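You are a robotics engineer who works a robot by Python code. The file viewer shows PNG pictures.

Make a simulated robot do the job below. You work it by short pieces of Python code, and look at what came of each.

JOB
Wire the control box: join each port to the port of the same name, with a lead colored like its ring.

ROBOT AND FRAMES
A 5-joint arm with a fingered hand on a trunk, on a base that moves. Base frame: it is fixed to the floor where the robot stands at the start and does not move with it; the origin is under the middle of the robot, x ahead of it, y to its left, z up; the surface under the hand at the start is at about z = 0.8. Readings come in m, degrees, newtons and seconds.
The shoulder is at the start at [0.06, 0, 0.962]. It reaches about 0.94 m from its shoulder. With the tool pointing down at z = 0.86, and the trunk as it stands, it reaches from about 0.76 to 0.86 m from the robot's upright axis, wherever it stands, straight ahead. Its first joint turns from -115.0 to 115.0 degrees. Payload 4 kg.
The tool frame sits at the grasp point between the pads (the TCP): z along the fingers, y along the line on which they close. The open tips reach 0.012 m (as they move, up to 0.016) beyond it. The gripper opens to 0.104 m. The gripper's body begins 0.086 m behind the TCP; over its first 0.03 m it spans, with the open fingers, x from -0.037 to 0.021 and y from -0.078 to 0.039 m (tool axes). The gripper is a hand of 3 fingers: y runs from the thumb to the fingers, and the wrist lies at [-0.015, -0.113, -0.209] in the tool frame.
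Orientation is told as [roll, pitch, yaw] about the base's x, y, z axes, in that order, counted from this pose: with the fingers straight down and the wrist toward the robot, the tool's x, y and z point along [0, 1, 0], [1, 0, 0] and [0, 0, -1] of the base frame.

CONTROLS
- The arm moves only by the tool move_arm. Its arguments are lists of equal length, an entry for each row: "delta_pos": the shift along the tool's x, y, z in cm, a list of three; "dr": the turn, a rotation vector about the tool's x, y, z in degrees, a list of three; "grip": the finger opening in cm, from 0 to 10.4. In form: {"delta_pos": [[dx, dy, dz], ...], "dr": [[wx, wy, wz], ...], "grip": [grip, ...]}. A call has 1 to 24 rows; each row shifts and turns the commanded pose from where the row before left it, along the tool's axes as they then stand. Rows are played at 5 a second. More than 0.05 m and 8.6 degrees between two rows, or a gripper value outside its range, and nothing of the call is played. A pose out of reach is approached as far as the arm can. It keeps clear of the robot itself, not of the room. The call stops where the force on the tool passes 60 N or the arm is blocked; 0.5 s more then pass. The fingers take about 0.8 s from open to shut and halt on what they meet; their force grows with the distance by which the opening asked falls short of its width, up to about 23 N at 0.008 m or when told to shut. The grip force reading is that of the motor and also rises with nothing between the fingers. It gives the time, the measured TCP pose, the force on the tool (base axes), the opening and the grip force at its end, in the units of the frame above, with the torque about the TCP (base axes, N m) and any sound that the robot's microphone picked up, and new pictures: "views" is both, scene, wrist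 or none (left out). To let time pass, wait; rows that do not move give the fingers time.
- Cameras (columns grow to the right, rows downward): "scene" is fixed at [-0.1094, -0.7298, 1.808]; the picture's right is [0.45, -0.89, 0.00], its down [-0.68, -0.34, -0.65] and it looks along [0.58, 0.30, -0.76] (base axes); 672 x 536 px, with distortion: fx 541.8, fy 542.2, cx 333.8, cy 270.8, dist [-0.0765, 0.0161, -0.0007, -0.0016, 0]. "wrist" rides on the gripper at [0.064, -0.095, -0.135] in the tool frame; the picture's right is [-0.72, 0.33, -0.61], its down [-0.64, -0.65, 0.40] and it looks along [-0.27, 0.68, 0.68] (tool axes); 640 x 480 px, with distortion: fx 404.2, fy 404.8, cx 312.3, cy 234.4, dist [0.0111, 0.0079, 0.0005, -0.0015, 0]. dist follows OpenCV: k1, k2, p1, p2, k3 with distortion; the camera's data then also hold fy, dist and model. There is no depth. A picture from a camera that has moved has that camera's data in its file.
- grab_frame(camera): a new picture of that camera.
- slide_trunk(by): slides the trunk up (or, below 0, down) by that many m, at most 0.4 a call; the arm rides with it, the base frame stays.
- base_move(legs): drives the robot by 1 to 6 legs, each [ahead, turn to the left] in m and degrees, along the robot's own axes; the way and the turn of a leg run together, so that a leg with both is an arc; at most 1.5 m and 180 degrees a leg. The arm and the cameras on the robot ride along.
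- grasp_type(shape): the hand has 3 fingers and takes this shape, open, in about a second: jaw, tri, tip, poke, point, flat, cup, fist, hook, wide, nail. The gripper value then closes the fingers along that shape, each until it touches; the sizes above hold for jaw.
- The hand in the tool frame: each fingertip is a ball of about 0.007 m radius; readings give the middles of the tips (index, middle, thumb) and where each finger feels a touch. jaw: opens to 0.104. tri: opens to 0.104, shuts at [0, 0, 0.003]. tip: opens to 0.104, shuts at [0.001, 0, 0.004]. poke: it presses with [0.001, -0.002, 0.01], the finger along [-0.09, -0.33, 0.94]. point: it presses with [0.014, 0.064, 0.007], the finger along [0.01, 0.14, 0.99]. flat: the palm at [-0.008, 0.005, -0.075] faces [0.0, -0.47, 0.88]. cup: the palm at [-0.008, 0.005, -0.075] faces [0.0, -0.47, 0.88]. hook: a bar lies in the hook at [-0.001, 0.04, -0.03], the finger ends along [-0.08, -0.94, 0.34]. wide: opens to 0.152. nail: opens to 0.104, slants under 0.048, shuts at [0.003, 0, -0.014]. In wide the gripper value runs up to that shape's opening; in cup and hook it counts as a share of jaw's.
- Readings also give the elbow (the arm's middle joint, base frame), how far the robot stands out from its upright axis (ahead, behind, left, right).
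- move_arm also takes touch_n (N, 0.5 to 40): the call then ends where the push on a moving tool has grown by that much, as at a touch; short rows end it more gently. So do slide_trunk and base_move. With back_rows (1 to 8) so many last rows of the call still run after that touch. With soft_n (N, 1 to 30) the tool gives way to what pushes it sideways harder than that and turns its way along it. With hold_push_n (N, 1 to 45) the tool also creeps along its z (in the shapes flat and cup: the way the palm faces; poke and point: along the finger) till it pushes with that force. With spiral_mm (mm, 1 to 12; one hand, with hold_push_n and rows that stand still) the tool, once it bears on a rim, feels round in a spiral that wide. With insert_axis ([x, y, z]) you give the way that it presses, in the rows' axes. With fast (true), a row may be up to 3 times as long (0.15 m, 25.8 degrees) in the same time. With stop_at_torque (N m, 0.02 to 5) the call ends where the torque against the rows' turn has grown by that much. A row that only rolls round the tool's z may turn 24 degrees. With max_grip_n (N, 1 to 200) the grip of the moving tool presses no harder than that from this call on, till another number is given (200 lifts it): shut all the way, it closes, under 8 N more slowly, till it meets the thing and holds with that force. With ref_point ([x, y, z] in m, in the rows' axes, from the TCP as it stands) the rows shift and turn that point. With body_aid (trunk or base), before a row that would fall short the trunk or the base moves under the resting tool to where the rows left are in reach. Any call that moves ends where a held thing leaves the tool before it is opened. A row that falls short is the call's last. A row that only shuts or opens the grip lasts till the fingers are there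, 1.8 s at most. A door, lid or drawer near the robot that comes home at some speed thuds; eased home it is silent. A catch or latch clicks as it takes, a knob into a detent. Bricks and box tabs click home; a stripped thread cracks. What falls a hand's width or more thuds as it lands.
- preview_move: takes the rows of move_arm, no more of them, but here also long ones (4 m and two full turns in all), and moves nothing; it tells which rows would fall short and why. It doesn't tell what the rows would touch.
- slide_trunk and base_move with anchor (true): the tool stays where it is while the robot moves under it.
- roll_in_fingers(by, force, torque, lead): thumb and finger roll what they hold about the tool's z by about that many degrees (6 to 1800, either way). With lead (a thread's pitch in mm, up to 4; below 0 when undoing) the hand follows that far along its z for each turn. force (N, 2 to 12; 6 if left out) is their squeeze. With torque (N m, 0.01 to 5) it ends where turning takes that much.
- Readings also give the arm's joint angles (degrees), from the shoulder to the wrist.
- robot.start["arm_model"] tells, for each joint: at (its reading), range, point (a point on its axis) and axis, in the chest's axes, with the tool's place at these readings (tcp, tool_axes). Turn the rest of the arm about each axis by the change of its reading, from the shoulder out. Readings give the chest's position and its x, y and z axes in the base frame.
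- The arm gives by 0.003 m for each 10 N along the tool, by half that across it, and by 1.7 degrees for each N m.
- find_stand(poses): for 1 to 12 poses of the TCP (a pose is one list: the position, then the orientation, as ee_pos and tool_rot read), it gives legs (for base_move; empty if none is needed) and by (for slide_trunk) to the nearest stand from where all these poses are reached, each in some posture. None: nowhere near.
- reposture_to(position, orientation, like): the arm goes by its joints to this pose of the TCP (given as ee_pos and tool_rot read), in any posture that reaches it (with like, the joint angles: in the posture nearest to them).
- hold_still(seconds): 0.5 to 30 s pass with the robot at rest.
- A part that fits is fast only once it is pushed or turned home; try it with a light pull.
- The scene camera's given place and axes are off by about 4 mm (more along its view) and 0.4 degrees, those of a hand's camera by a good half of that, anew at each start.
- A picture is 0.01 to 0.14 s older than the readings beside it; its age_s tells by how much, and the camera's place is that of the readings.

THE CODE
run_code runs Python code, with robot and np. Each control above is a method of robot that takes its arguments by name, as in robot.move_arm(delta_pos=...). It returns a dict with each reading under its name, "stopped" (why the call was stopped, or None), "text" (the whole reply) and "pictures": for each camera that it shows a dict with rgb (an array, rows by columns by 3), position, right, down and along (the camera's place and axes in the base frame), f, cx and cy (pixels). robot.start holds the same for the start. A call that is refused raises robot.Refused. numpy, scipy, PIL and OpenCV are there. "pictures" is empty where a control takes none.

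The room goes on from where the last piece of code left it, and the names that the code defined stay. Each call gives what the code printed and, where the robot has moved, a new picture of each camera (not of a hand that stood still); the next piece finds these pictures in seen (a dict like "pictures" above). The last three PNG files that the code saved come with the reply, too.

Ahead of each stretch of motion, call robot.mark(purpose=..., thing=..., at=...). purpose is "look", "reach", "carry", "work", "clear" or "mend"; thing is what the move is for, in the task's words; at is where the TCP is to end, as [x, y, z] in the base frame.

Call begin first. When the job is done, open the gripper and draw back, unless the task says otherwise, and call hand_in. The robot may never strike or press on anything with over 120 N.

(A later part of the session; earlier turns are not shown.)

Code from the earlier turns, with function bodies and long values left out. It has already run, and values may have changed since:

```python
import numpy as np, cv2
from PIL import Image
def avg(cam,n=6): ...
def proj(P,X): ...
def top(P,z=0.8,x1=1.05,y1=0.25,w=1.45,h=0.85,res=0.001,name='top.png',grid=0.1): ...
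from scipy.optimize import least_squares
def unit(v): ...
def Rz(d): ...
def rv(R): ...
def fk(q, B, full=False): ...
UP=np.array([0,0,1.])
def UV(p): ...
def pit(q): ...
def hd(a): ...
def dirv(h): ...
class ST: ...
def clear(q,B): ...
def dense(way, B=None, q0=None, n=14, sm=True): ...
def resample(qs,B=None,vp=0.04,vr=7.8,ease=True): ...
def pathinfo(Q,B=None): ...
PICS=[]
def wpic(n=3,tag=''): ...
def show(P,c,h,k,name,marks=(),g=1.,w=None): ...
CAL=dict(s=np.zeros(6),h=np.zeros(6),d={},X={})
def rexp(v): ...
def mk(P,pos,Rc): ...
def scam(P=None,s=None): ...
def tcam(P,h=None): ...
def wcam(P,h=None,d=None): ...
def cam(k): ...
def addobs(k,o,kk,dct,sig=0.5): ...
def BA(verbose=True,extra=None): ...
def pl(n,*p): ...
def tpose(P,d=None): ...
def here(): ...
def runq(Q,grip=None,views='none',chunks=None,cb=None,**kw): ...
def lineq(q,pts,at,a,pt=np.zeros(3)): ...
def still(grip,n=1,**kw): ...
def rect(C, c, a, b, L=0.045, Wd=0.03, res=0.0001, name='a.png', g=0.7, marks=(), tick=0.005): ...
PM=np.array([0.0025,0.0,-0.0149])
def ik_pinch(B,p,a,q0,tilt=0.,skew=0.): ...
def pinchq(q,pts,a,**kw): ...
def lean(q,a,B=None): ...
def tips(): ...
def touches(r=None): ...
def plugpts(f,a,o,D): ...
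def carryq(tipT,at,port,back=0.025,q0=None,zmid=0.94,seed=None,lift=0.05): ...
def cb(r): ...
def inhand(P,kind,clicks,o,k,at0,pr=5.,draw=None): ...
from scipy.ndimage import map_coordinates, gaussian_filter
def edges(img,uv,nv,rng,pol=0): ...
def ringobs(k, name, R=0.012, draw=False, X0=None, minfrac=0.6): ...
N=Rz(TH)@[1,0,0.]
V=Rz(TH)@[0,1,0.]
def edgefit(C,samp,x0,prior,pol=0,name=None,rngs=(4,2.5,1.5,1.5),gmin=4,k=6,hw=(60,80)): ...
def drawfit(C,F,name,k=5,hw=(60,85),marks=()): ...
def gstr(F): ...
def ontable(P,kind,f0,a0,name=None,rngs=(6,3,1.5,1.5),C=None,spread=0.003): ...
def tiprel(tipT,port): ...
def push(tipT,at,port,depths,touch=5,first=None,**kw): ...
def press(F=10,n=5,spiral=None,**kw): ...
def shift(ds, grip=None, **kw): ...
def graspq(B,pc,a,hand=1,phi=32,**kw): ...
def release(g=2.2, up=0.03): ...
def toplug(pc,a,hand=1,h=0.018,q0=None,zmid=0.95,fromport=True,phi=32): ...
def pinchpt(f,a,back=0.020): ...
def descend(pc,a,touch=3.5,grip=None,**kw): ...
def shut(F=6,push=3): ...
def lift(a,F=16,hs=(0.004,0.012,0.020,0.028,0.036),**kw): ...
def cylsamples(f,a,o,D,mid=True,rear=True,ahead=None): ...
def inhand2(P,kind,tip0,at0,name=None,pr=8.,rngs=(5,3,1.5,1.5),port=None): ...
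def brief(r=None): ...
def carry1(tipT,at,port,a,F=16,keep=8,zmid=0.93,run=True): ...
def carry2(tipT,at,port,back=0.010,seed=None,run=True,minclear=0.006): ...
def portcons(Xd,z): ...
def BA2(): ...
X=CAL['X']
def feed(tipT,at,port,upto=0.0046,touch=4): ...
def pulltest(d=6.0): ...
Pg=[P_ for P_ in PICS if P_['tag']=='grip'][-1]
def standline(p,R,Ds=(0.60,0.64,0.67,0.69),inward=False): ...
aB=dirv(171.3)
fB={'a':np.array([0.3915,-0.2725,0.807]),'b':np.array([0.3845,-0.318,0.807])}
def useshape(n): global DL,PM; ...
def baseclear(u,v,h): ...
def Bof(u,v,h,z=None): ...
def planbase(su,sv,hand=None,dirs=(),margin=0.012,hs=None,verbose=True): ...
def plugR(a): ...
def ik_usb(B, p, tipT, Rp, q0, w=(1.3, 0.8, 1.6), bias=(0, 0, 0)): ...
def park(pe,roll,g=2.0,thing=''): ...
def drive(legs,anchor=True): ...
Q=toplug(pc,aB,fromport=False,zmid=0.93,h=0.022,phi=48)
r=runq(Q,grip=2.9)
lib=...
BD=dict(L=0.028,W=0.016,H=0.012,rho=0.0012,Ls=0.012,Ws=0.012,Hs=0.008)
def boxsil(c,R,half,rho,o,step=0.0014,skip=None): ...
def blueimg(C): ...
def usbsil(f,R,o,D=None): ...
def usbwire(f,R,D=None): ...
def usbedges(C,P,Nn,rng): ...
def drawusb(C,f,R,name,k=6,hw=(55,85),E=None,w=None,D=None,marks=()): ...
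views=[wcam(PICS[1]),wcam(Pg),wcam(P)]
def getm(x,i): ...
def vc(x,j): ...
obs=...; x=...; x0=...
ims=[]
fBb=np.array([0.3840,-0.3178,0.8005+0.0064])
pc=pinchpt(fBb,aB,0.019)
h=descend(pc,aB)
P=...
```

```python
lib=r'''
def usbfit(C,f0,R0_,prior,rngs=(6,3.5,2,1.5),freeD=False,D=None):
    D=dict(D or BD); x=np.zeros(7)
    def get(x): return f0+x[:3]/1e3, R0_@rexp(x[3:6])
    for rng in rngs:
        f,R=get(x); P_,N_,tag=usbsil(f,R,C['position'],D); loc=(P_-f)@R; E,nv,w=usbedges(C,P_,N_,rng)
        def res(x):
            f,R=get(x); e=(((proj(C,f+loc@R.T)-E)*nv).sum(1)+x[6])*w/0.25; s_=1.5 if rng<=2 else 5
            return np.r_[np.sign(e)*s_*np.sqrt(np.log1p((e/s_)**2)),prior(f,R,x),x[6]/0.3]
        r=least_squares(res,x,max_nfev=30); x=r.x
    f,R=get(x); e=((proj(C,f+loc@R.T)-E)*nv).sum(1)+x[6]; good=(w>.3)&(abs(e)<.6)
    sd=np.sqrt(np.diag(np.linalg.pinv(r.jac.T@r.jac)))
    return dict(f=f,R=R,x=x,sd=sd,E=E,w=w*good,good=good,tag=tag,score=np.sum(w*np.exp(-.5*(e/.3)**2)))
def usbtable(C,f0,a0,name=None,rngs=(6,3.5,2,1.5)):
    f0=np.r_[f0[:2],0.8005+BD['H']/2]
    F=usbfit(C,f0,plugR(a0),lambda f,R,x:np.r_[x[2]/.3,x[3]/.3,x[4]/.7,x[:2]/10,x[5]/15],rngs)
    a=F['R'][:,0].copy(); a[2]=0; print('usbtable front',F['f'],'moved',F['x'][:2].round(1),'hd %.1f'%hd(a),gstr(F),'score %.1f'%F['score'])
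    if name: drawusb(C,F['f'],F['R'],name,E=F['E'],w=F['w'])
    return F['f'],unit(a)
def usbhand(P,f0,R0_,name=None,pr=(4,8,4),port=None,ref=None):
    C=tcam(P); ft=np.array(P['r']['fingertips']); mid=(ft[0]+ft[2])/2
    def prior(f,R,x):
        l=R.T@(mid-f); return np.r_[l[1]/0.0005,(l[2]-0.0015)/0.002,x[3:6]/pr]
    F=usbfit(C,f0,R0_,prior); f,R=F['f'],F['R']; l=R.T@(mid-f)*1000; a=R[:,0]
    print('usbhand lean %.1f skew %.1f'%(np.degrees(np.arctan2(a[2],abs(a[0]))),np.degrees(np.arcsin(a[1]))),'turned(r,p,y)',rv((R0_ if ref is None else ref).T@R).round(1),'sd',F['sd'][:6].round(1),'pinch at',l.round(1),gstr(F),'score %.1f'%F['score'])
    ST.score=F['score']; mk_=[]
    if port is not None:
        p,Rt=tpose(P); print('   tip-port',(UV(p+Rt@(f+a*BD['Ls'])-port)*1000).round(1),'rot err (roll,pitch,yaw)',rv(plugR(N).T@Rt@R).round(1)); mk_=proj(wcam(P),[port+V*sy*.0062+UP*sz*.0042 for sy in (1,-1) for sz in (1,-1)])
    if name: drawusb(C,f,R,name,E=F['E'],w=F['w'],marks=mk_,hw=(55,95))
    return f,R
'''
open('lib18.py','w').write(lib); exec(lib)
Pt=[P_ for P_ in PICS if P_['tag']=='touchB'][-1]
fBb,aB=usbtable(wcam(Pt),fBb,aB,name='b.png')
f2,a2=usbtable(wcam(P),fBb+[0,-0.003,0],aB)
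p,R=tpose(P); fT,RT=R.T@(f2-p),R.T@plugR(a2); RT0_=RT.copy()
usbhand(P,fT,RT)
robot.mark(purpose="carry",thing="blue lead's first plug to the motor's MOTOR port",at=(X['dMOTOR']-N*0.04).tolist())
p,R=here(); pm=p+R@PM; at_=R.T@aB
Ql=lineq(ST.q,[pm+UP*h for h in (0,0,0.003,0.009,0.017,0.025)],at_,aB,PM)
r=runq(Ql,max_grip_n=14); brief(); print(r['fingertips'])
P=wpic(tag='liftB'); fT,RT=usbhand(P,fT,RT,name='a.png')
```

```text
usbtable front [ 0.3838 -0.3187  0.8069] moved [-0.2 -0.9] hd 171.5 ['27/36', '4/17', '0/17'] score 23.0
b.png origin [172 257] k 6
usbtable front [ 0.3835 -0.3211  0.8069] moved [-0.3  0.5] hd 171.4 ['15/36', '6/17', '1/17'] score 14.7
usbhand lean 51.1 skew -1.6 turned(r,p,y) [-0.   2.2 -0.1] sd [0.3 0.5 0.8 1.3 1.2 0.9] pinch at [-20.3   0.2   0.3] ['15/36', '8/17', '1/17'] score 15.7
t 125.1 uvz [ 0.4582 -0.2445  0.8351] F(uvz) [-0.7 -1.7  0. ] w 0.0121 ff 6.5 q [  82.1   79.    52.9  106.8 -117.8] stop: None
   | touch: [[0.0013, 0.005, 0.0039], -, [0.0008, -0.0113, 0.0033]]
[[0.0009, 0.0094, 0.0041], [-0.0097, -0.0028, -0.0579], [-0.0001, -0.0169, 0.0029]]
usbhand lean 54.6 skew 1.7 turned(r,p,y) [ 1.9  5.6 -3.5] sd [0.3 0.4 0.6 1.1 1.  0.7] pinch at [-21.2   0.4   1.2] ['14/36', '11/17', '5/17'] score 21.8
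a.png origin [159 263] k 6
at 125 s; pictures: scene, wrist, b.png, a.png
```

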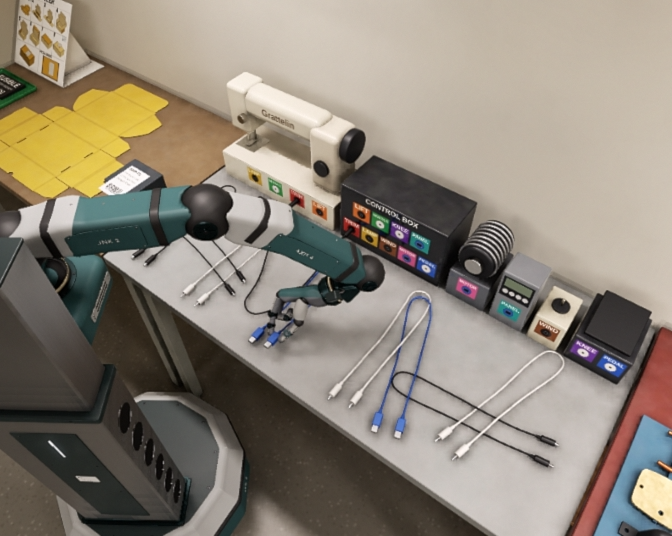

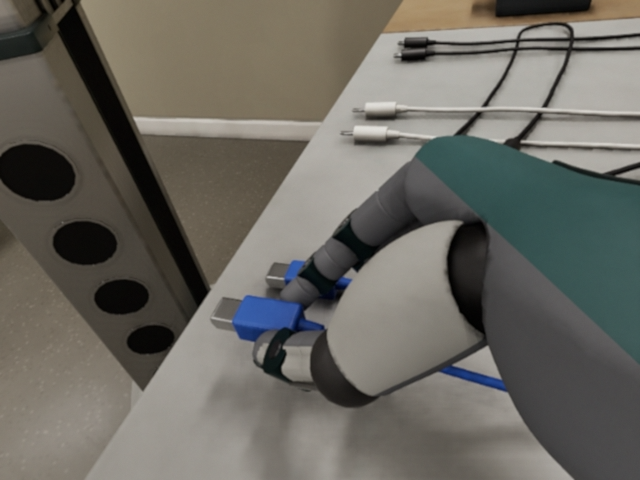

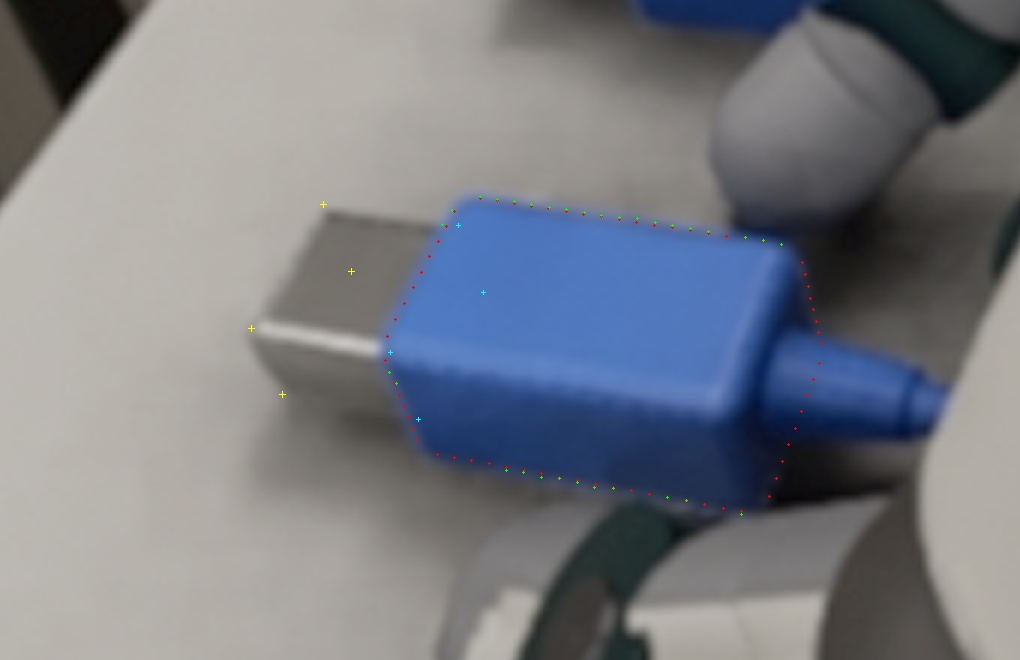

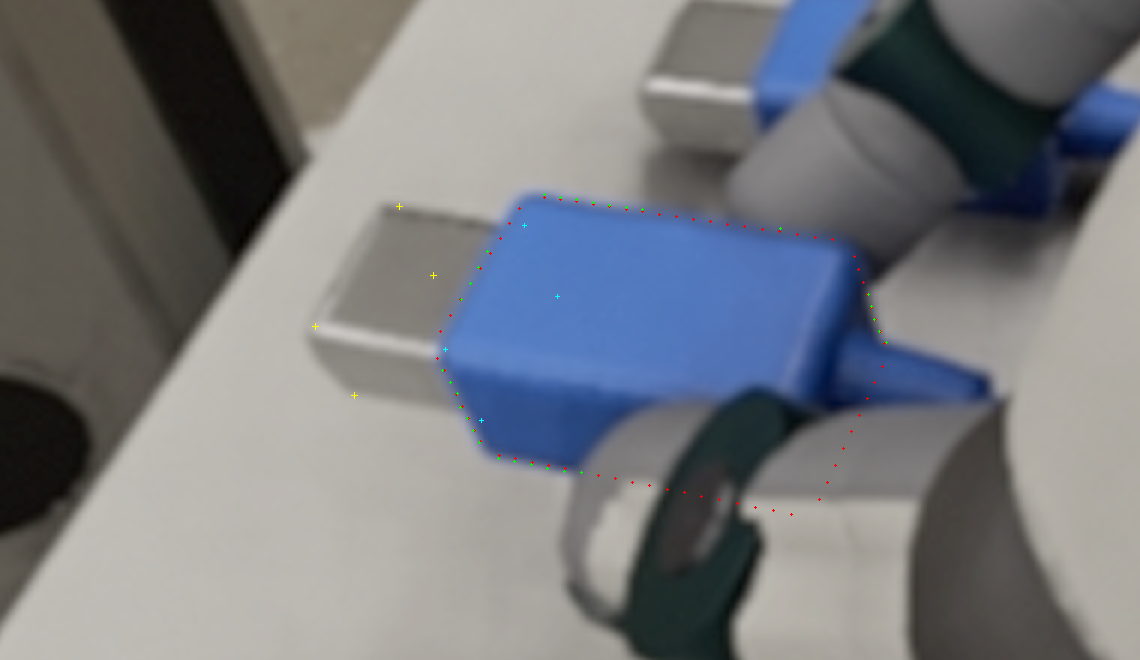

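```python
lib=r'''
def usbedges(C,P,Nn,rng):
    I=C['rgb'].astype(float); b=gaussian_filter(I[...,2]-(I[...,0]+I[...,1])/2,.5)
    uv=proj(C,P); nv=proj(C,P+Nn*1e-4)-uv; nv/=np.linalg.norm(nv,axis=1)[:,None]
    off,g=edges(np.dstack([b]*3),uv,nv,rng,-1); E=uv+nv*off[:,None]
    bi=map_coordinates(b,(E-nv*3)[:,::-1].T,order=1); bo=map_coordinates(b,(E+nv*3.5)[:,::-1].T,order=1)
    s_=np.arange(-3,3.01,.25); prof=map_coordinates(b,np.moveaxis((E[:,None,:]+s_[None,:,None]*nv[:,None,:])[...,::-1],-1,0),order=3)
    fr=np.clip((prof-bo[:,None])/(bi-bo+1e-6)[:,None],0,1); o2=fr.sum(1)*.25-3.125
    E=E+nv*np.clip(o2,-1,1)[:,None]
    return E,nv,np.clip((g-2)/5,0,1)*(bi-bo>12)*(bo<0.4*bi)
'''
open('lib19.py','w').write(lib); exec(lib)
C=wcam(Pt); x=np.array([0,0,0,27.5,15.2,12.8,1.2])
def gm(x):
    D=dict(BD,L=x[3]/1e3,W=x[4]/1e3,H=x[5]/1e3,rho=x[6]/1e3); return np.r_[fBb[:2]+x[:2]/1e3,0.8005+D['H']/2],plugR(dirv(171.5+x[2])),D
for rng in (3,2,1.5,1.5):
    f,R,D0=gm(x); P_,N_,_=usbsil(f,R,C['position'],D0); E,nv,w=usbedges(C,P_,N_,rng); loc=(P_-f)@R
    def res(x):
        f,R,D=gm(x); l=loc*np.array([D['L']/D0['L'],D['W']/D0['W'],D['H']/D0['H']]); return np.r_[((proj(C,f+l@R.T)-E)*nv).sum(1)*w/.25,x[6]-1.2]
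    r_=least_squares(res,x,loss='cauchy',f_scale=2); x=r_.x
print(x,r_.cost); BD.update(gm(x)[2]); drawusb(C,*gm(x)[:2],'b.png',E=E,w=w)
Pgr=[P_ for P_ in PICS if P_['tag']=='gripB'][-1]
f2,a2=usbtable(wcam(Pgr),f2,aB); p,R=tpose(Pgr); fT,RT=R.T@(f2-p),R.T@plugR(a2); RT0_=RT.copy()
usbhand(Pgr,fT,RT); fT,RT=usbhand(P,fT,RT,name='a.png')
```

```text
[-0.0013 -0.4669  0.2696 27.1365 15.1649 13.5479  1.2   ] 21.962813783236424
b.png origin [171 257] k 6
usbtable front [ 0.3834 -0.3215  0.8072] moved [-0.  -0.4] hd 171.6 ['23/36', '17/17', '3/17'] score 38.4
usbhand lean 49.5 skew -1.7 turned(r,p,y) [ 1.2  0.6 -0.2] sd [0.3 0.4 0.6 0.7 0.6 0.5] pinch at [-20.6   0.3   0.9] ['23/36', '17/17', '2/17'] score 38.9
usbhand lean 49.6 skew -1.5 turned(r,p,y) [-1.   0.7 -0.4] sd [0.3 0.4 0.6 0.7 0.6 0.4] pinch at [-20.7   0.6   1.6] ['23/36', '17/17', '4/17'] score 40.2
a.png origin [158 263] k 6
at 125 s; pictures: b.png, a.png
```

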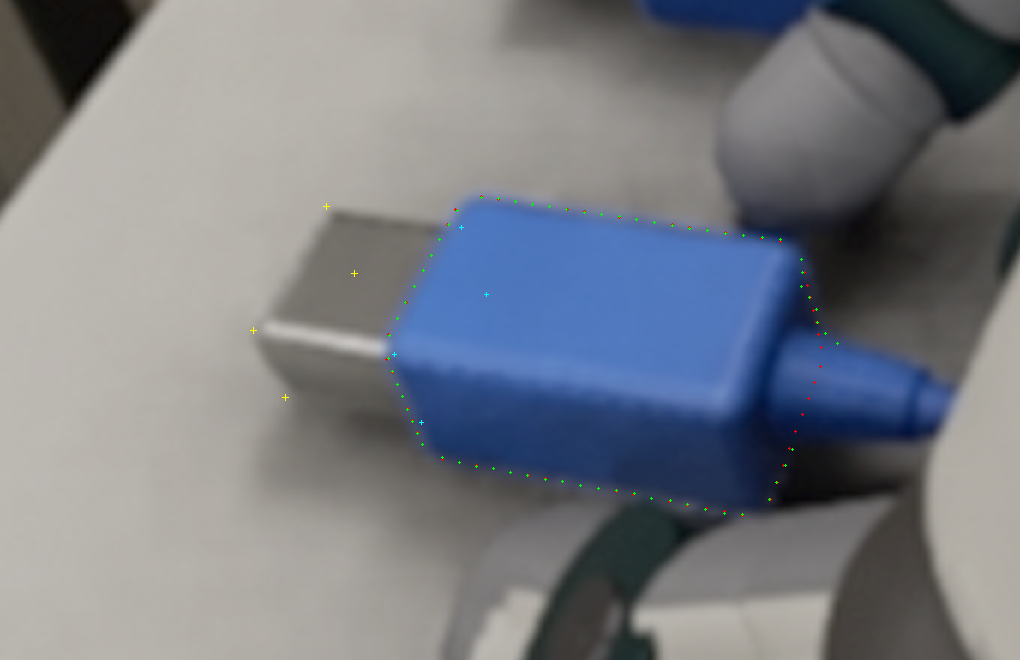

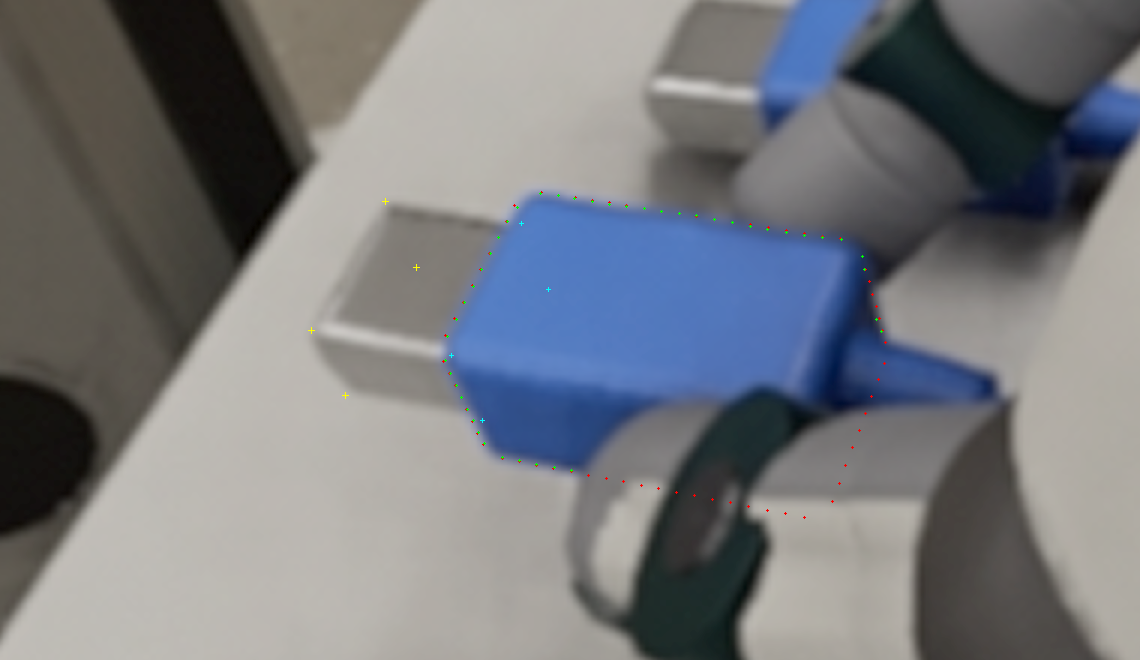

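```python
lib=r'''
def usbpre(fT,RT,port,back,seed):
    tip=fT+RT[:,0]*BD['Ls']; qp,ep,eo=ik_usb(ST.B,port-N*back,tip,RT,seed); qi,e2,eo2=ik_usb(ST.B,port+N*0.019,tip,RT,qp)
    print('pre',qp.round(),'rot err',eo.round(1),'home',qi.round(),eo2.round(1),'pos err %.1f %.1f'%(ep,e2),'clear',clear(qi,ST.B)); return qp,qi
def swingq(qp,q0,zmid=0.93,lift=0.05,mid=None):
    p=fk(q0,ST.B)[0]; pp=fk(qp,ST.B)[0]; pm=0.6*p+0.4*(pp-N*0.07); pm[2]=zmid
    if mid is not None: pm=mid
    way=[(p+UP*lift,pit(q0),q0[4]),(pm,(pit(q0)+pit(qp))/2+5,(q0[4]+qp[4])/2),(pp-N*0.07+UP*0.04,pit(qp)+3,qp[4]-12*np.sign(qp[4]-q0[4])),(pp,pit(qp),qp[4])]
    Q=resample(dense(way,q0=q0)); pathinfo(Q); return Q
def finalq(qp):
    q0=ST.q; pp=fk(qp,ST.B)[0]
    way=[(pp-N*0.05+UP*0.02,pit(qp)+0.15*(pit(q0)-pit(qp)),qp[4]+0.15*(q0[4]-qp[4])),(pp,pit(qp),qp[4])]
    Q=resample(dense(way),vp=0.025); pathinfo(Q); return Q
'''
open('lib20.py','w').write(lib); exec(lib)
port=X['dMOTOR']; qp,qi=usbpre(fT,RT,port,0.012,[84,85,40,0,60])
Q=swingq(qp,ST.q); n=min(24,len(Q)-7)
r=runq(Q[:n]); brief(); P=wpic(tag='carryB'); fT,RT=usbhand(P,fT,RT,name='a.png',ref=RT0_)
qp,qi=usbpre(fT,RT,port,0.012,qp)
```

```text
pre [86. 78. 51. -6. 60.] rot err [-0.9  3.1 -1.6] home [85. 84. 39. -1. 62.] [-0.6  1.6 -0.9] pos err 0.0 0.0 clear (np.float64(0.03228511908992561), 5)
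rows 30 min clear 0.062 part 5 row 29 qmin [  82.   55.   51.   -7. -117.] qmax [ 89.  78.  71. 107.  60.]
t 130.2 uvz [ 0.6363 -0.4572  0.9069] F(uvz) [-0.8 -0.7 -0.5] w 0.0123 ff 6.3 q [89.1 55.9 70.3 22.5 19.7] stop: None
   | touch: [[0.0003, 0.0063, 0.004], -, [0.0015, -0.0103, 0.0029]]
usbhand lean 47.8 skew -1.8 turned(r,p,y) [ 2.1 -1.1 -0.1] sd [0.3 0.4 0.6 0.7 0.6 0.5] pinch at [-20.9  -0.4   2.6] ['17/36', '17/17', '6/17'] score 35.1
a.png origin [158 262] k 6
pre [86. 78. 52. -9. 59.] rot err [-0.3  0.8 -0.4] home [85. 84. 41. -4. 60.] [ 0.2 -0.5  0.3] pos err 0.0 0.0 clear (np.float64(0.033309063217925275), 5)
at 130 s; pictures: scene, wrist, a.png
```

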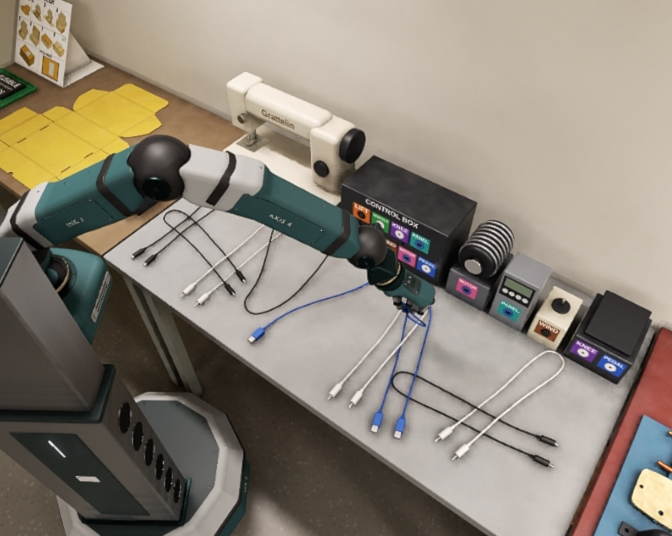

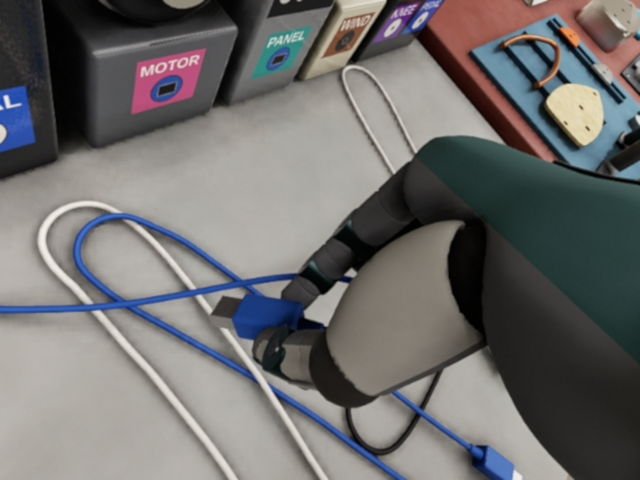

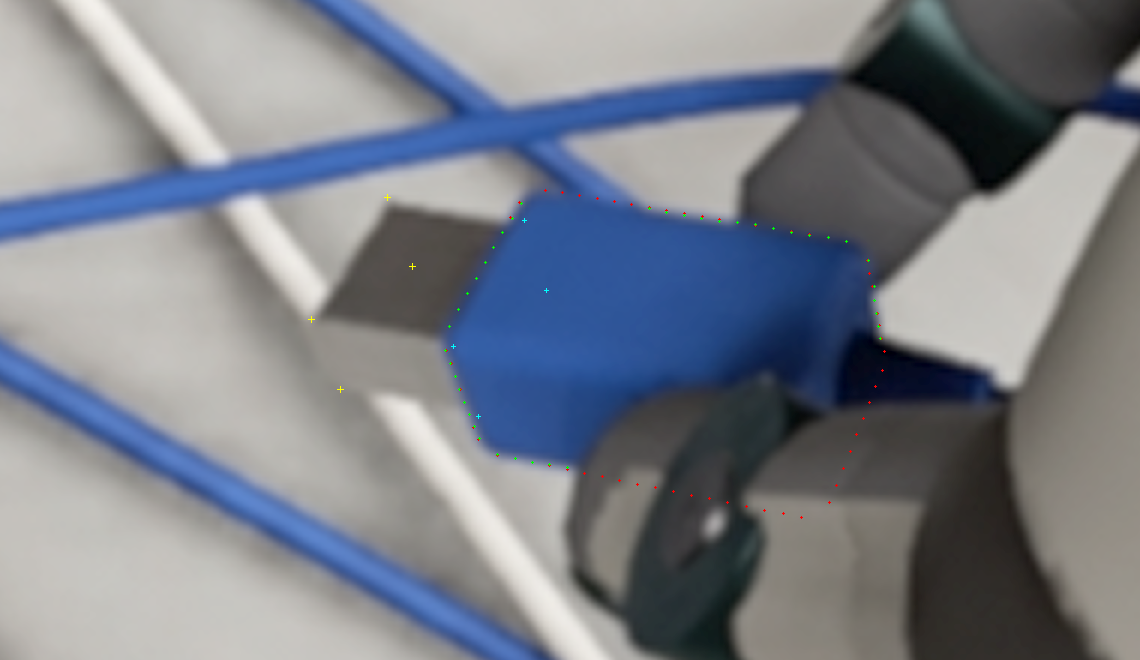

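```python
k=P['id']; print([ringobs(k,n_,minfrac=.5) for n_ in ('dMOTOR','dPANEL','dWIND','dKNEE','dPEDAL')])
X=BA2(); port=X['dMOTOR']
for n_ in ('dMOTOR','dPANEL','dWIND','dKNEE','dPEDAL'): print(n_,UV(X[n_]),CAL['sd'][n_].round(1))
qp,qi=usbpre(fT,RT,port,0.010,qp); Q=finalq(qp)
r=runq(Q); brief(); P=wpic(tag='preB'); print([ringobs(P['id'],n_,minfrac=.5) for n_ in ('dMOTOR','dPANEL','bPEDAL')])
X=BA2(); port=X['dMOTOR']; print(UV(port))
fT,RT=usbhand(P,fT,RT,name='a.png',ref=RT0_,port=port)
ims=[rect(cam(k_),port,-V,UP,L=0.02,Wd=0.02,name=None,g=0.6) for k_ in (k,P['id'])]; Image.fromarray(np.hstack(ims)).save('b.png')
```

```text
[('dMOTOR', [2.0, 2.6], np.float64(1.0), np.float64(0.09)), ('dPANEL', [0.7, 0.3], np.float64(1.0), np.float64(0.32)), ('dWIND', [0.6, -0.2], np.float64(0.82), np.float64(-0.11)), ('dKNEE', [0.2, -0.6], np.float64(0.98), np.float64(-0.15)), ('dPEDAL', [0.1, -0.5], np.float64(0.95), np.float64(-0.02))]
dMOTOR [ 0.8029 -0.5173  0.8452] [0.7 0.9 1.5]
dPANEL [ 0.8028 -0.6219  0.845 ] [0.8 1.2 1.5]
dWIND [ 0.8028 -0.7116  0.8451] [0.8 1.4 1.5]
dKNEE [ 0.803  -0.797   0.8447] [0.8 1.4 1.5]
dPEDAL [ 0.8031 -0.8568  0.8446] [0.9 1.6 1.5]
pre [86. 78. 52. -9. 59.] rot err [-0.2  0.8 -0.4] home [85. 84. 41. -4. 60.] [ 0.2 -0.5  0.3] pos err 0.0 0.0 clear (np.float64(0.033904684245171915), 5)
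rows 8 min clear 0.062 part 5 row 7 qmin [86. 57. 52. -9. 24.] qmax [89. 78. 70. 19. 59.]
t 132.4 uvz [ 0.7555 -0.5192  0.8501] F(uvz) [-0.2  0.6  0. ] w 0.0126 ff 6.2 q [86.1 77.9 52.4 -9.5 58.9] stop: None
   | touch: [[0.0015, 0.0061, 0.0032], -, [0.0012, -0.0106, 0.0034]]
[('dMOTOR', [-1.2, -1.1], np.float64(1.0), np.float64(-0.07)), ('dPANEL', [-1.1, -0.7], np.float64(0.98), np.float64(0.21)), None]
[ 0.803  -0.5172  0.8458]
usbhand lean 48.6 skew -3.9 turned(r,p,y) [ 1.1 -0.3  1.9] sd [0.2 0.4 0.6 0.7 0.5 0.5] pinch at [-20.7   0.1   2.1] ['23/36', '17/17', '6/17'] score 41.3
   tip-port [-11.4   1.9   0. ] rot err (roll,pitch,yaw) [-1.3  1.5  1.5]
a.png origin [158 263] k 6
at 132 s; pictures: scene, wrist, a.png, b.png
```

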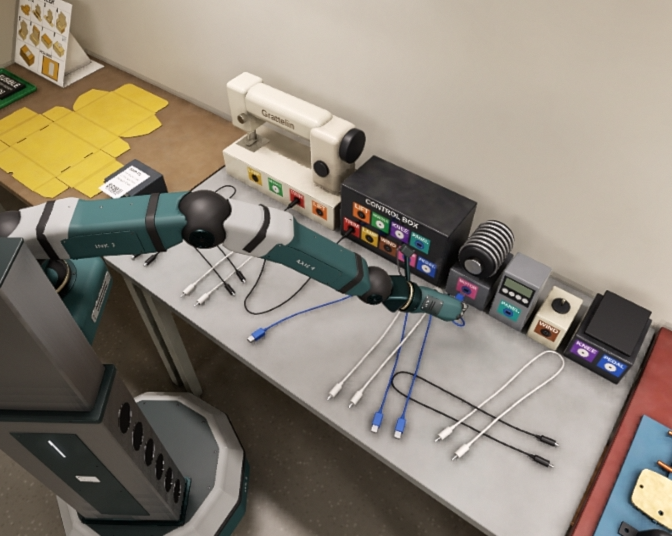

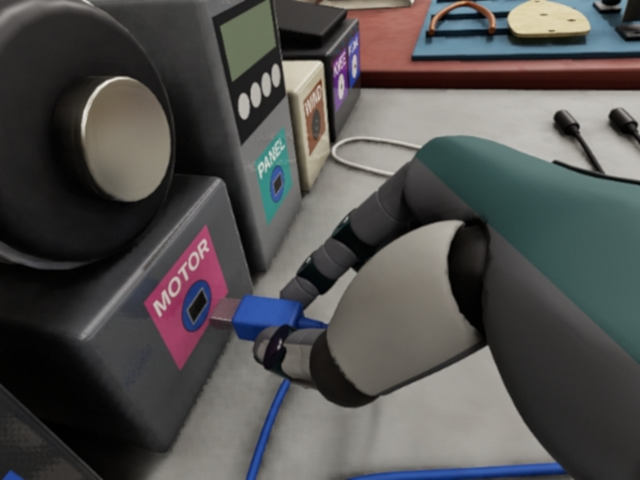

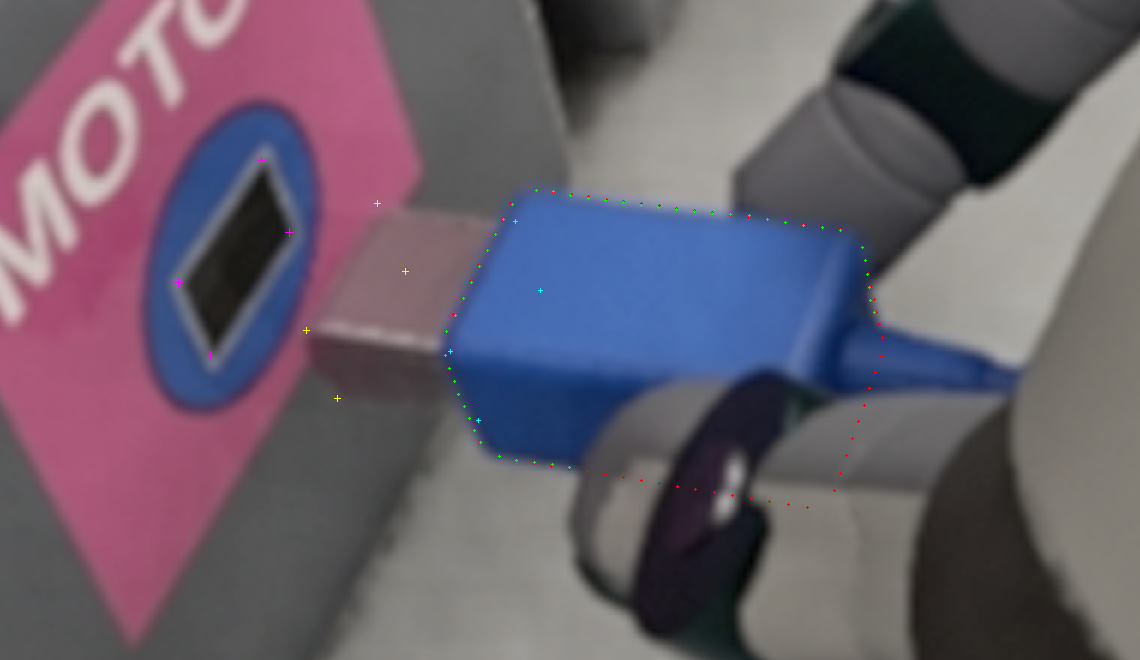

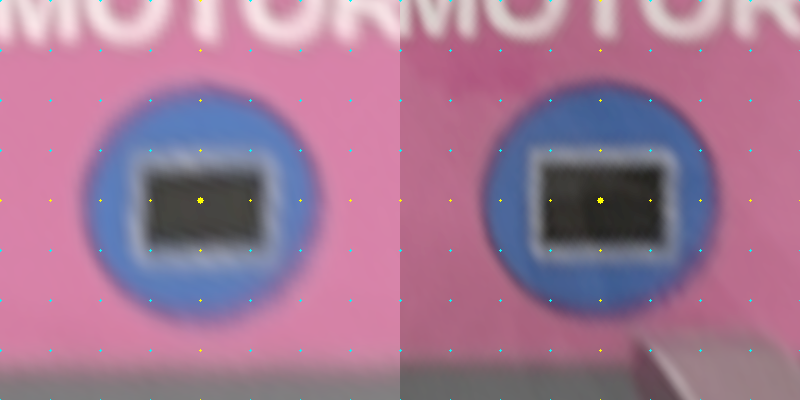

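```python
def usbgo(fT,RT,port,depths,off=(0,0),**kw):
    tip=fT+RT[:,0]*BD['Ls']; q=ST.q; Q=[]
    for d in depths:
        q,ep,eo=ik_usb(ST.B,port+N*d+V*off[0]/1e3+UP*off[1]/1e3,tip,RT,q); Q.append(q)
    r=runq(np.array(Q),**kw); brief(); print('tip-port (if not slid)',tiprel(tip,port)); return r
robot.mark(purpose="work",thing="blue lead's first plug into the motor's MOTOR port",at=(port-N*0.015).tolist())
usbgo(fT,RT,port,[-0.008,-0.005,-0.003])
P=wpic(tag='nearB'); print(ringobs(P['id'],'dMOTOR',minfrac=.5),ringobs(P['id'],'dPANEL',minfrac=.5)); X=BA2(); port=X['dMOTOR']
fT,RT=usbhand(P,fT,RT,name='b.png',ref=RT0_,port=port)
usbgo(fT,RT,port,[-0.0025,-0.001,0.0005,0.002,0.0035,0.005],touch_n=4)
P=wpic(tag='fedB'); f3,R3=usbhand(P,fT,RT,name='a.png',ref=RT0_,port=port)
```

```text
t 133.3 uvz [ 0.7637 -0.5196  0.8484] F(uvz) [ 0.2 -0.4 -0.9] w 0.0133 ff 6.4 q [85.7 79.8 49.2 -8.2 61.8] stop: None
   | touch: [[0.0012, 0.0053, 0.0039], -, [0.001, -0.0104, 0.0029]]
tip-port (if not slid) [-3.7 -0.  -0.5]
('dMOTOR', [-2.3, -0.1], np.float64(0.8), np.float64(-0.1)) ('dPANEL', [-1.9, -0.3], np.float64(1.0), np.float64(0.18))
usbhand lean 48.6 skew -3.6 turned(r,p,y) [ 1.7 -0.3  1.7] sd [0.2 0.4 0.6 0.7 0.6 0.5] pinch at [-20.6   0.3   2. ] ['23/36', '17/17', '7/17'] score 37.7
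   tip-port [-3.6 -1.1 -0.8] rot err (roll,pitch,yaw) [ 0.8 -0.5  0.1]
b.png origin [158 262] k 6
t 135.3 uvz [ 0.7708 -0.5192  0.8485] F(uvz) [-2.8  0.1  0.6] w 0.0121 ff 12.4 q [85.3 80.7 47.9 -8.6 61.9] stop: stopped in row 6: the force on the tool changed by as much as was asked
   | touch: [[0.0012, 0.0065, 0.0034], -, [0.0009, -0.0105, 0.003]]
tip-port (if not slid) [ 3.2  0.  -0.3]
usbhand lean 47.7 skew -3.3 turned(r,p,y) [ 2.8 -1.2  1.4] sd [0.3 0.4 0.6 0.8 0.6 0.5] pinch at [-20.    0.6   2.6] ['23/36', '17/17', '6/17'] score 39.2
   tip-port [3.5 0.3 0. ] rot err (roll,pitch,yaw) [ 1.3 -2.2  0.3]
a.png origin [160 262] k 6
at 135 s; pictures: scene, wrist, b.png, a.png
```

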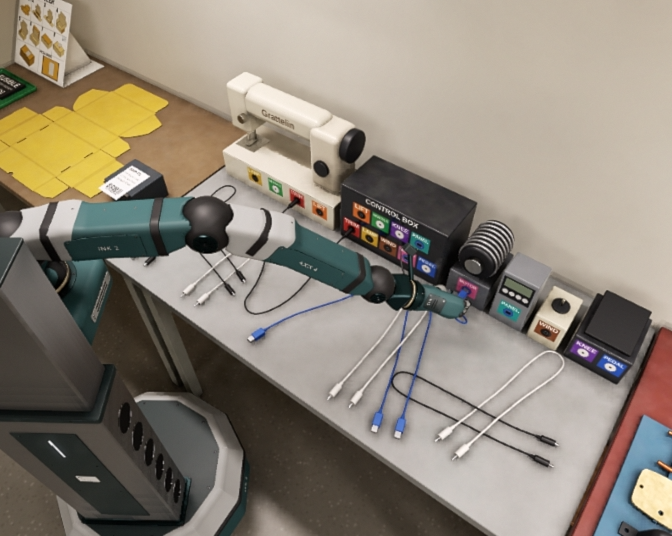

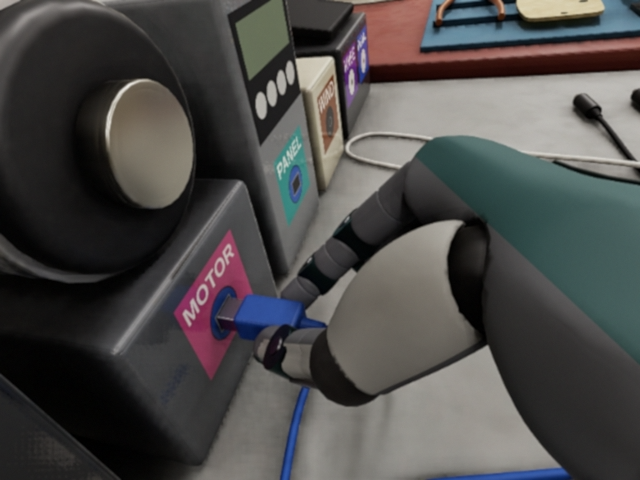

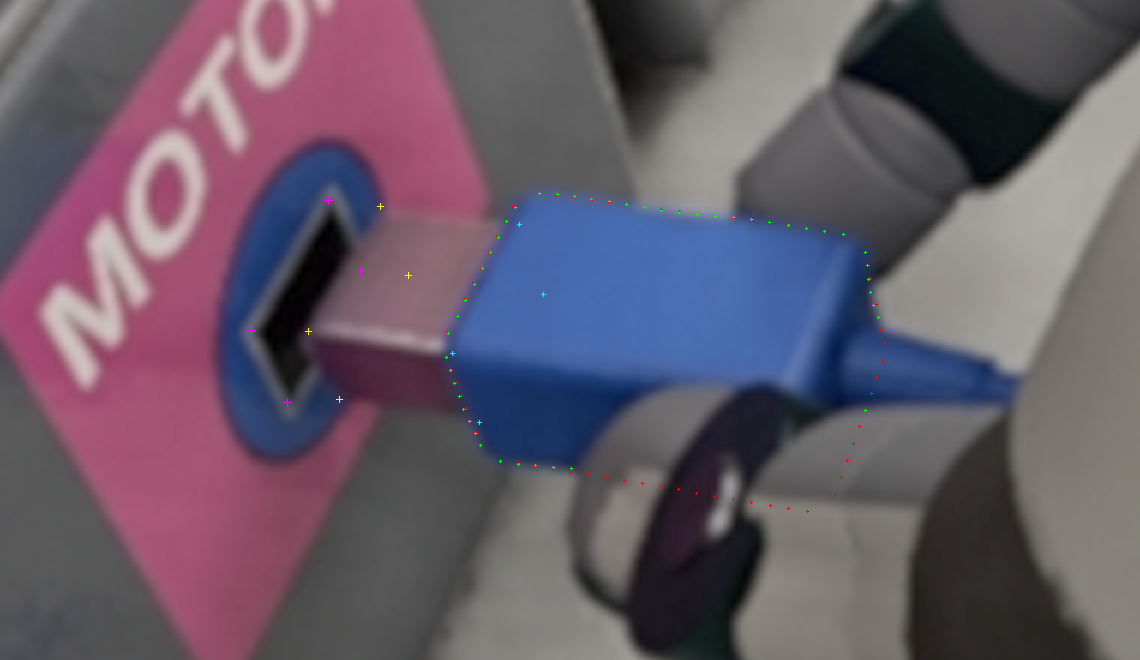

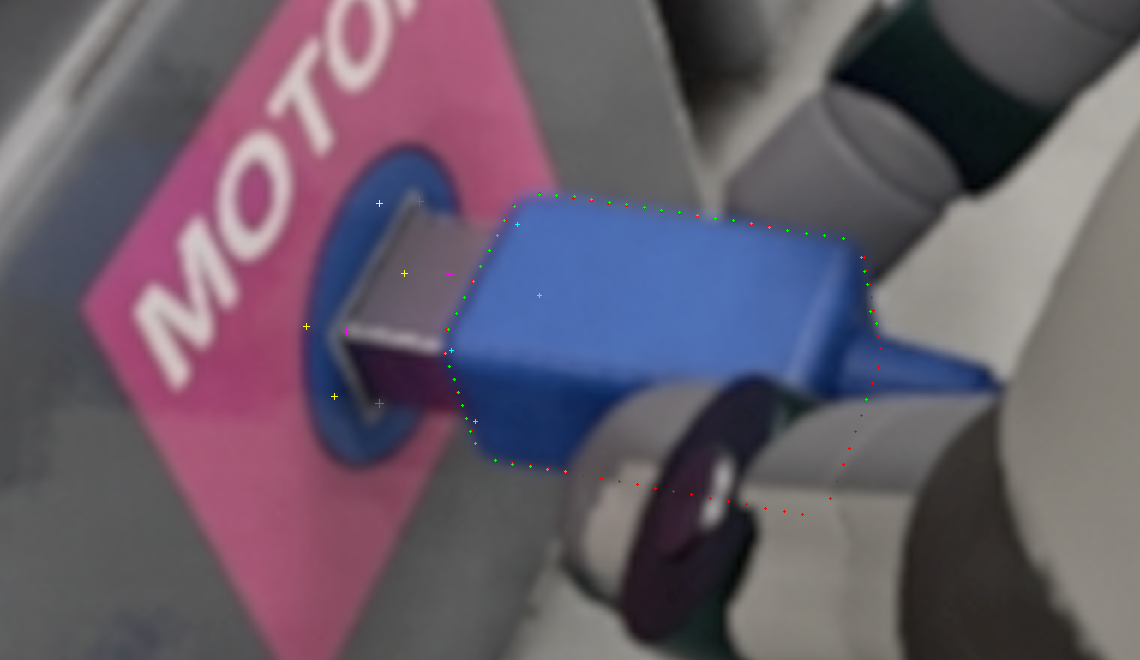

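```python
r=shift([(u,0,0.5) for u in (1.5,3.5,5.5,7.5,9.5,11.5,13,14.5)],touch_n=14,max_grip_n=17); print(tiprel(fT+RT[:,0]*BD['Ls'],port))
P=wpic(tag='homeB'); f3,R3=usbhand(P,fT-RT[:,0]*0.002,RT,name='a.png',ref=RT0_,port=port)
```

```text
t 137.3 uvz [ 0.783  -0.5191  0.8505] F(uvz) [-13.6   1.1   0.2] w 0.0102 ff 17.1 q [84.7 82.9 42.2 -3.6 62.9] stop: None
   | touch: [[0.0006, 0.0054, 0.0038], -, [-0.0007, -0.0097, 0.0017]]
   | heard: snap
[15.4  0.1  1.6]
usbhand lean 38.5 skew -10.1 turned(r,p,y) [-19.8 -11.6   6.4] sd [0.4 0.5 0.8 0.7 0.9 0.5] pinch at [-17.7  -2.1  -4.5] ['14/36', '6/17', '8/17'] score 21.0
   tip-port [10.4  8.2 11.1] rot err (roll,pitch,yaw) [-19.8 -11.9   5.2]
a.png origin [161 265] k 6
at 137 s; pictures: scene, wrist, a.png
```

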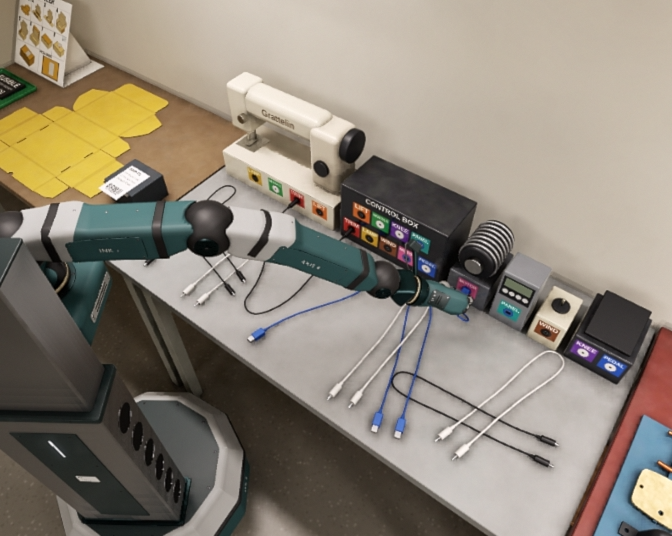

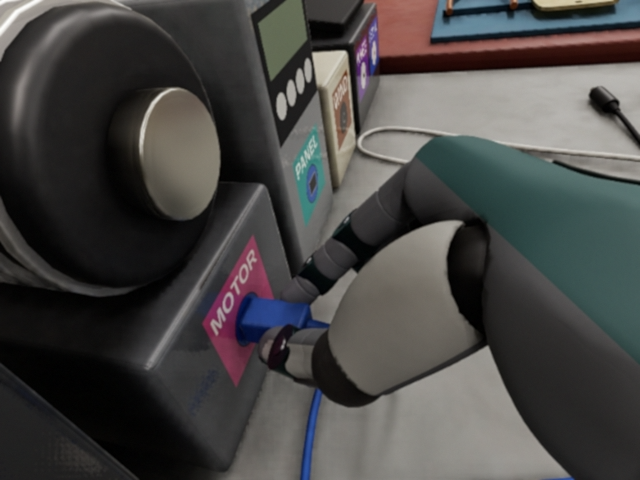

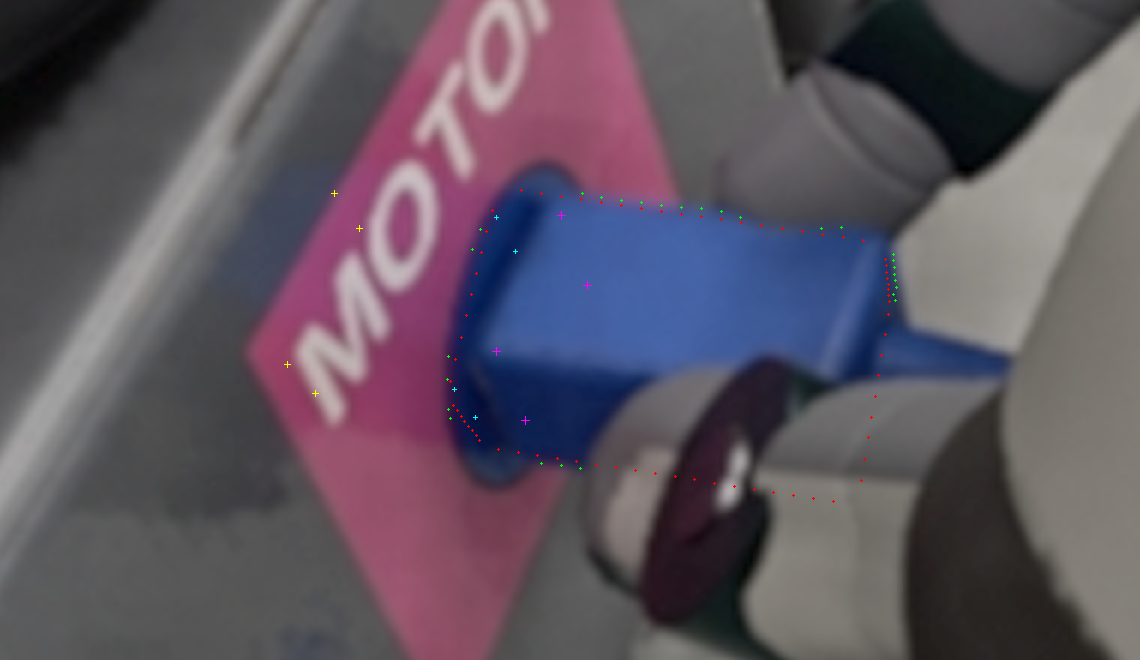

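```python
r=shift([(-3,0,0),(-5.5,0,0),(-7.2,0,0),(-7.2,0,0),(-7.2,0,0)])
S=avg('scene',5); Cs=scam(S)
top(Cs,z=0.812,x1=0.75,y1=-0.15,w=0.55,h=0.45,res=0.0006,name='b.png',grid=0.05);
```

```text
t 138.5 uvz [ 0.7793 -0.5193  0.8499] F(uvz) [ 2.   1.2 -0.1] w 0.01 ff 17.3 q [85.  82.1 44.1 -5.5 62.2] stop: None
   | meanF(uvz) [ 0.7 -0.3  0.2]
   | touch: [[0.0019, 0.0054, 0.0038], -, [0.0016, -0.0101, 0.0031]]
at 138 s; pictures: scene, wrist, b.png
```

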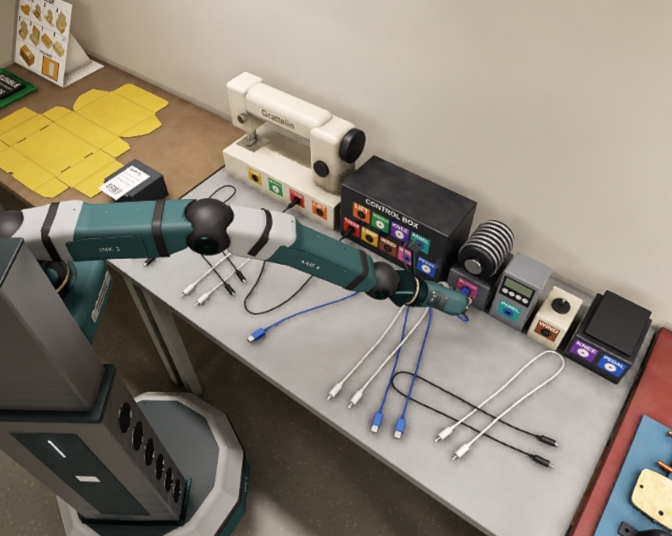

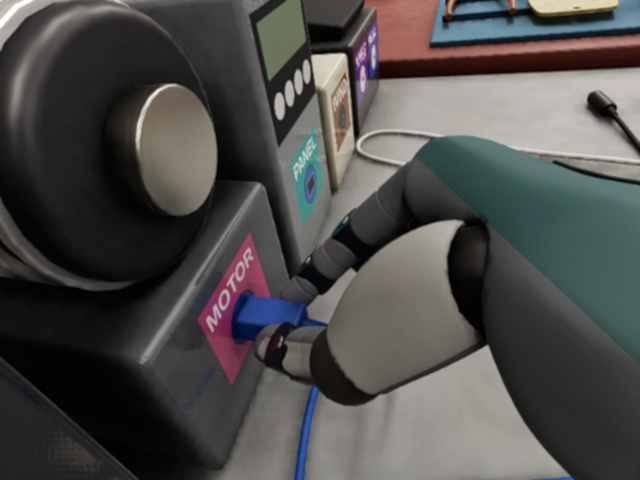

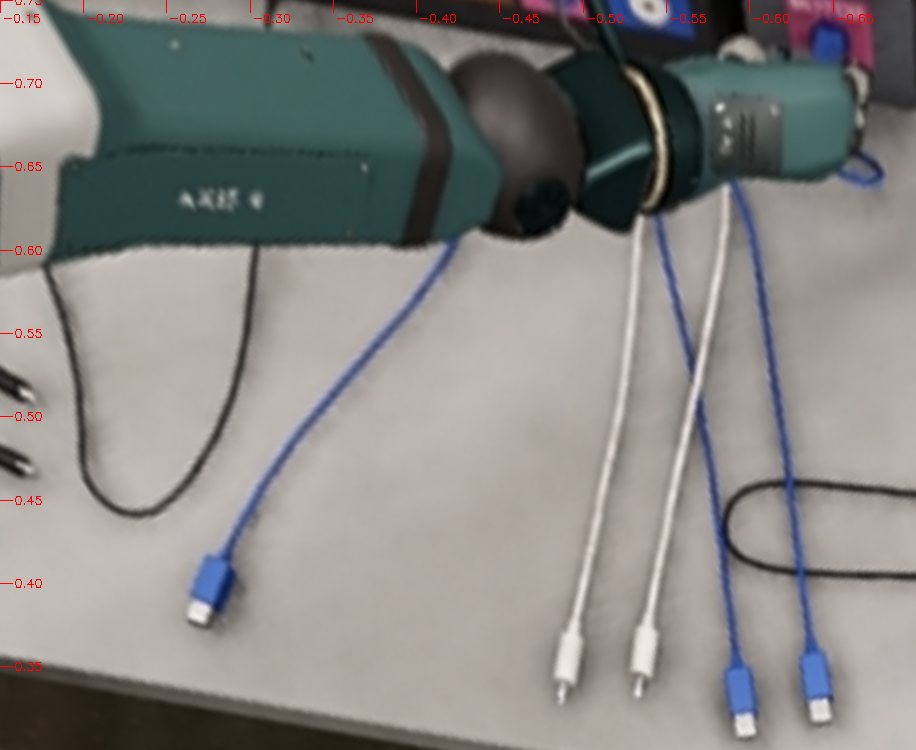

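```python
r=shift([(-1.5,0,0),(-1.5,0,0),(-1.5,0,0)])
P=wpic(tag='pullB'); show(P,(265,315),40,5,'a.png',w=60)
fBa,aBa=usbtable(Cs,np.array([0.3905,-0.2725,0]),dirv(156),rngs=(2,1.5,1))
pc=pinchpt(fBa,aBa,0.018)
for sk in (8,10,12,14):
    ah=Rz(sk)@aBa; q,e=graspq(ST.B,pc,ah,1,50); P_,R_=fk(q,ST.B); Rp=R_.T@plugR(aBa)
    qi,ep,eo=ik_usb(ST.B,X['bMOTOR']+N*0.015,PM+Rp[:,0]*0.030,Rp,[75,70,60,0,60]); print(sk,'lean %.1f'%lean(q,ah),round(e,1),q.round(),clear(q,ST.B),qi.round(),eo.round(1))
```

```text
t 139.1 uvz [ 0.7788 -0.5191  0.8496] F(uvz) [ 3.9 -0.8 -0.5] w 0.0097 ff 16.8 q [85.  82.  44.8 -6.6 62.1] stop: None
   | meanF(uvz) [3.8 0.6 0.1]
   | touch: [[0.0009, 0.0061, 0.0034], -, [0.0023, -0.0096, 0.0033]]
a.png origin 205 275 k 5
usbtable front [ 0.3914 -0.2706  0.8073] moved [0.9 1.9] hd 158.3 ['34/36', '17/17', '13/17'] score 51.2
8 lean 65.9 6.1 [  78.   90.   46.  115. -104.] (np.float64(0.004583444591891323), 6) [ 76.  67.  84. -37.  69.] [-2.9  7.5 -6.6]
10 lean 65.4 3.0 [  78.   89.   46.  115. -105.] (np.float64(0.005503884934939491), 6) [ 76.  67.  84. -37.  68.] [-2.9  7.6 -6.7]
12 lean 64.6 0.0 [  78.   89.   46.  115. -106.] (np.float64(0.006595018811888637), 6) [ 76.  67.  84. -36.  67.] [-3.   7.7 -6.7]
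14 lean 57.6 0.0 [  78.   83.   55.  107. -111.] (np.float64(0.012730413545100867), 6) [ 76.  65.  83. -27.  61.] [-3.3  8.3 -5.7]
at 139 s; pictures: scene, wrist, a.png
```

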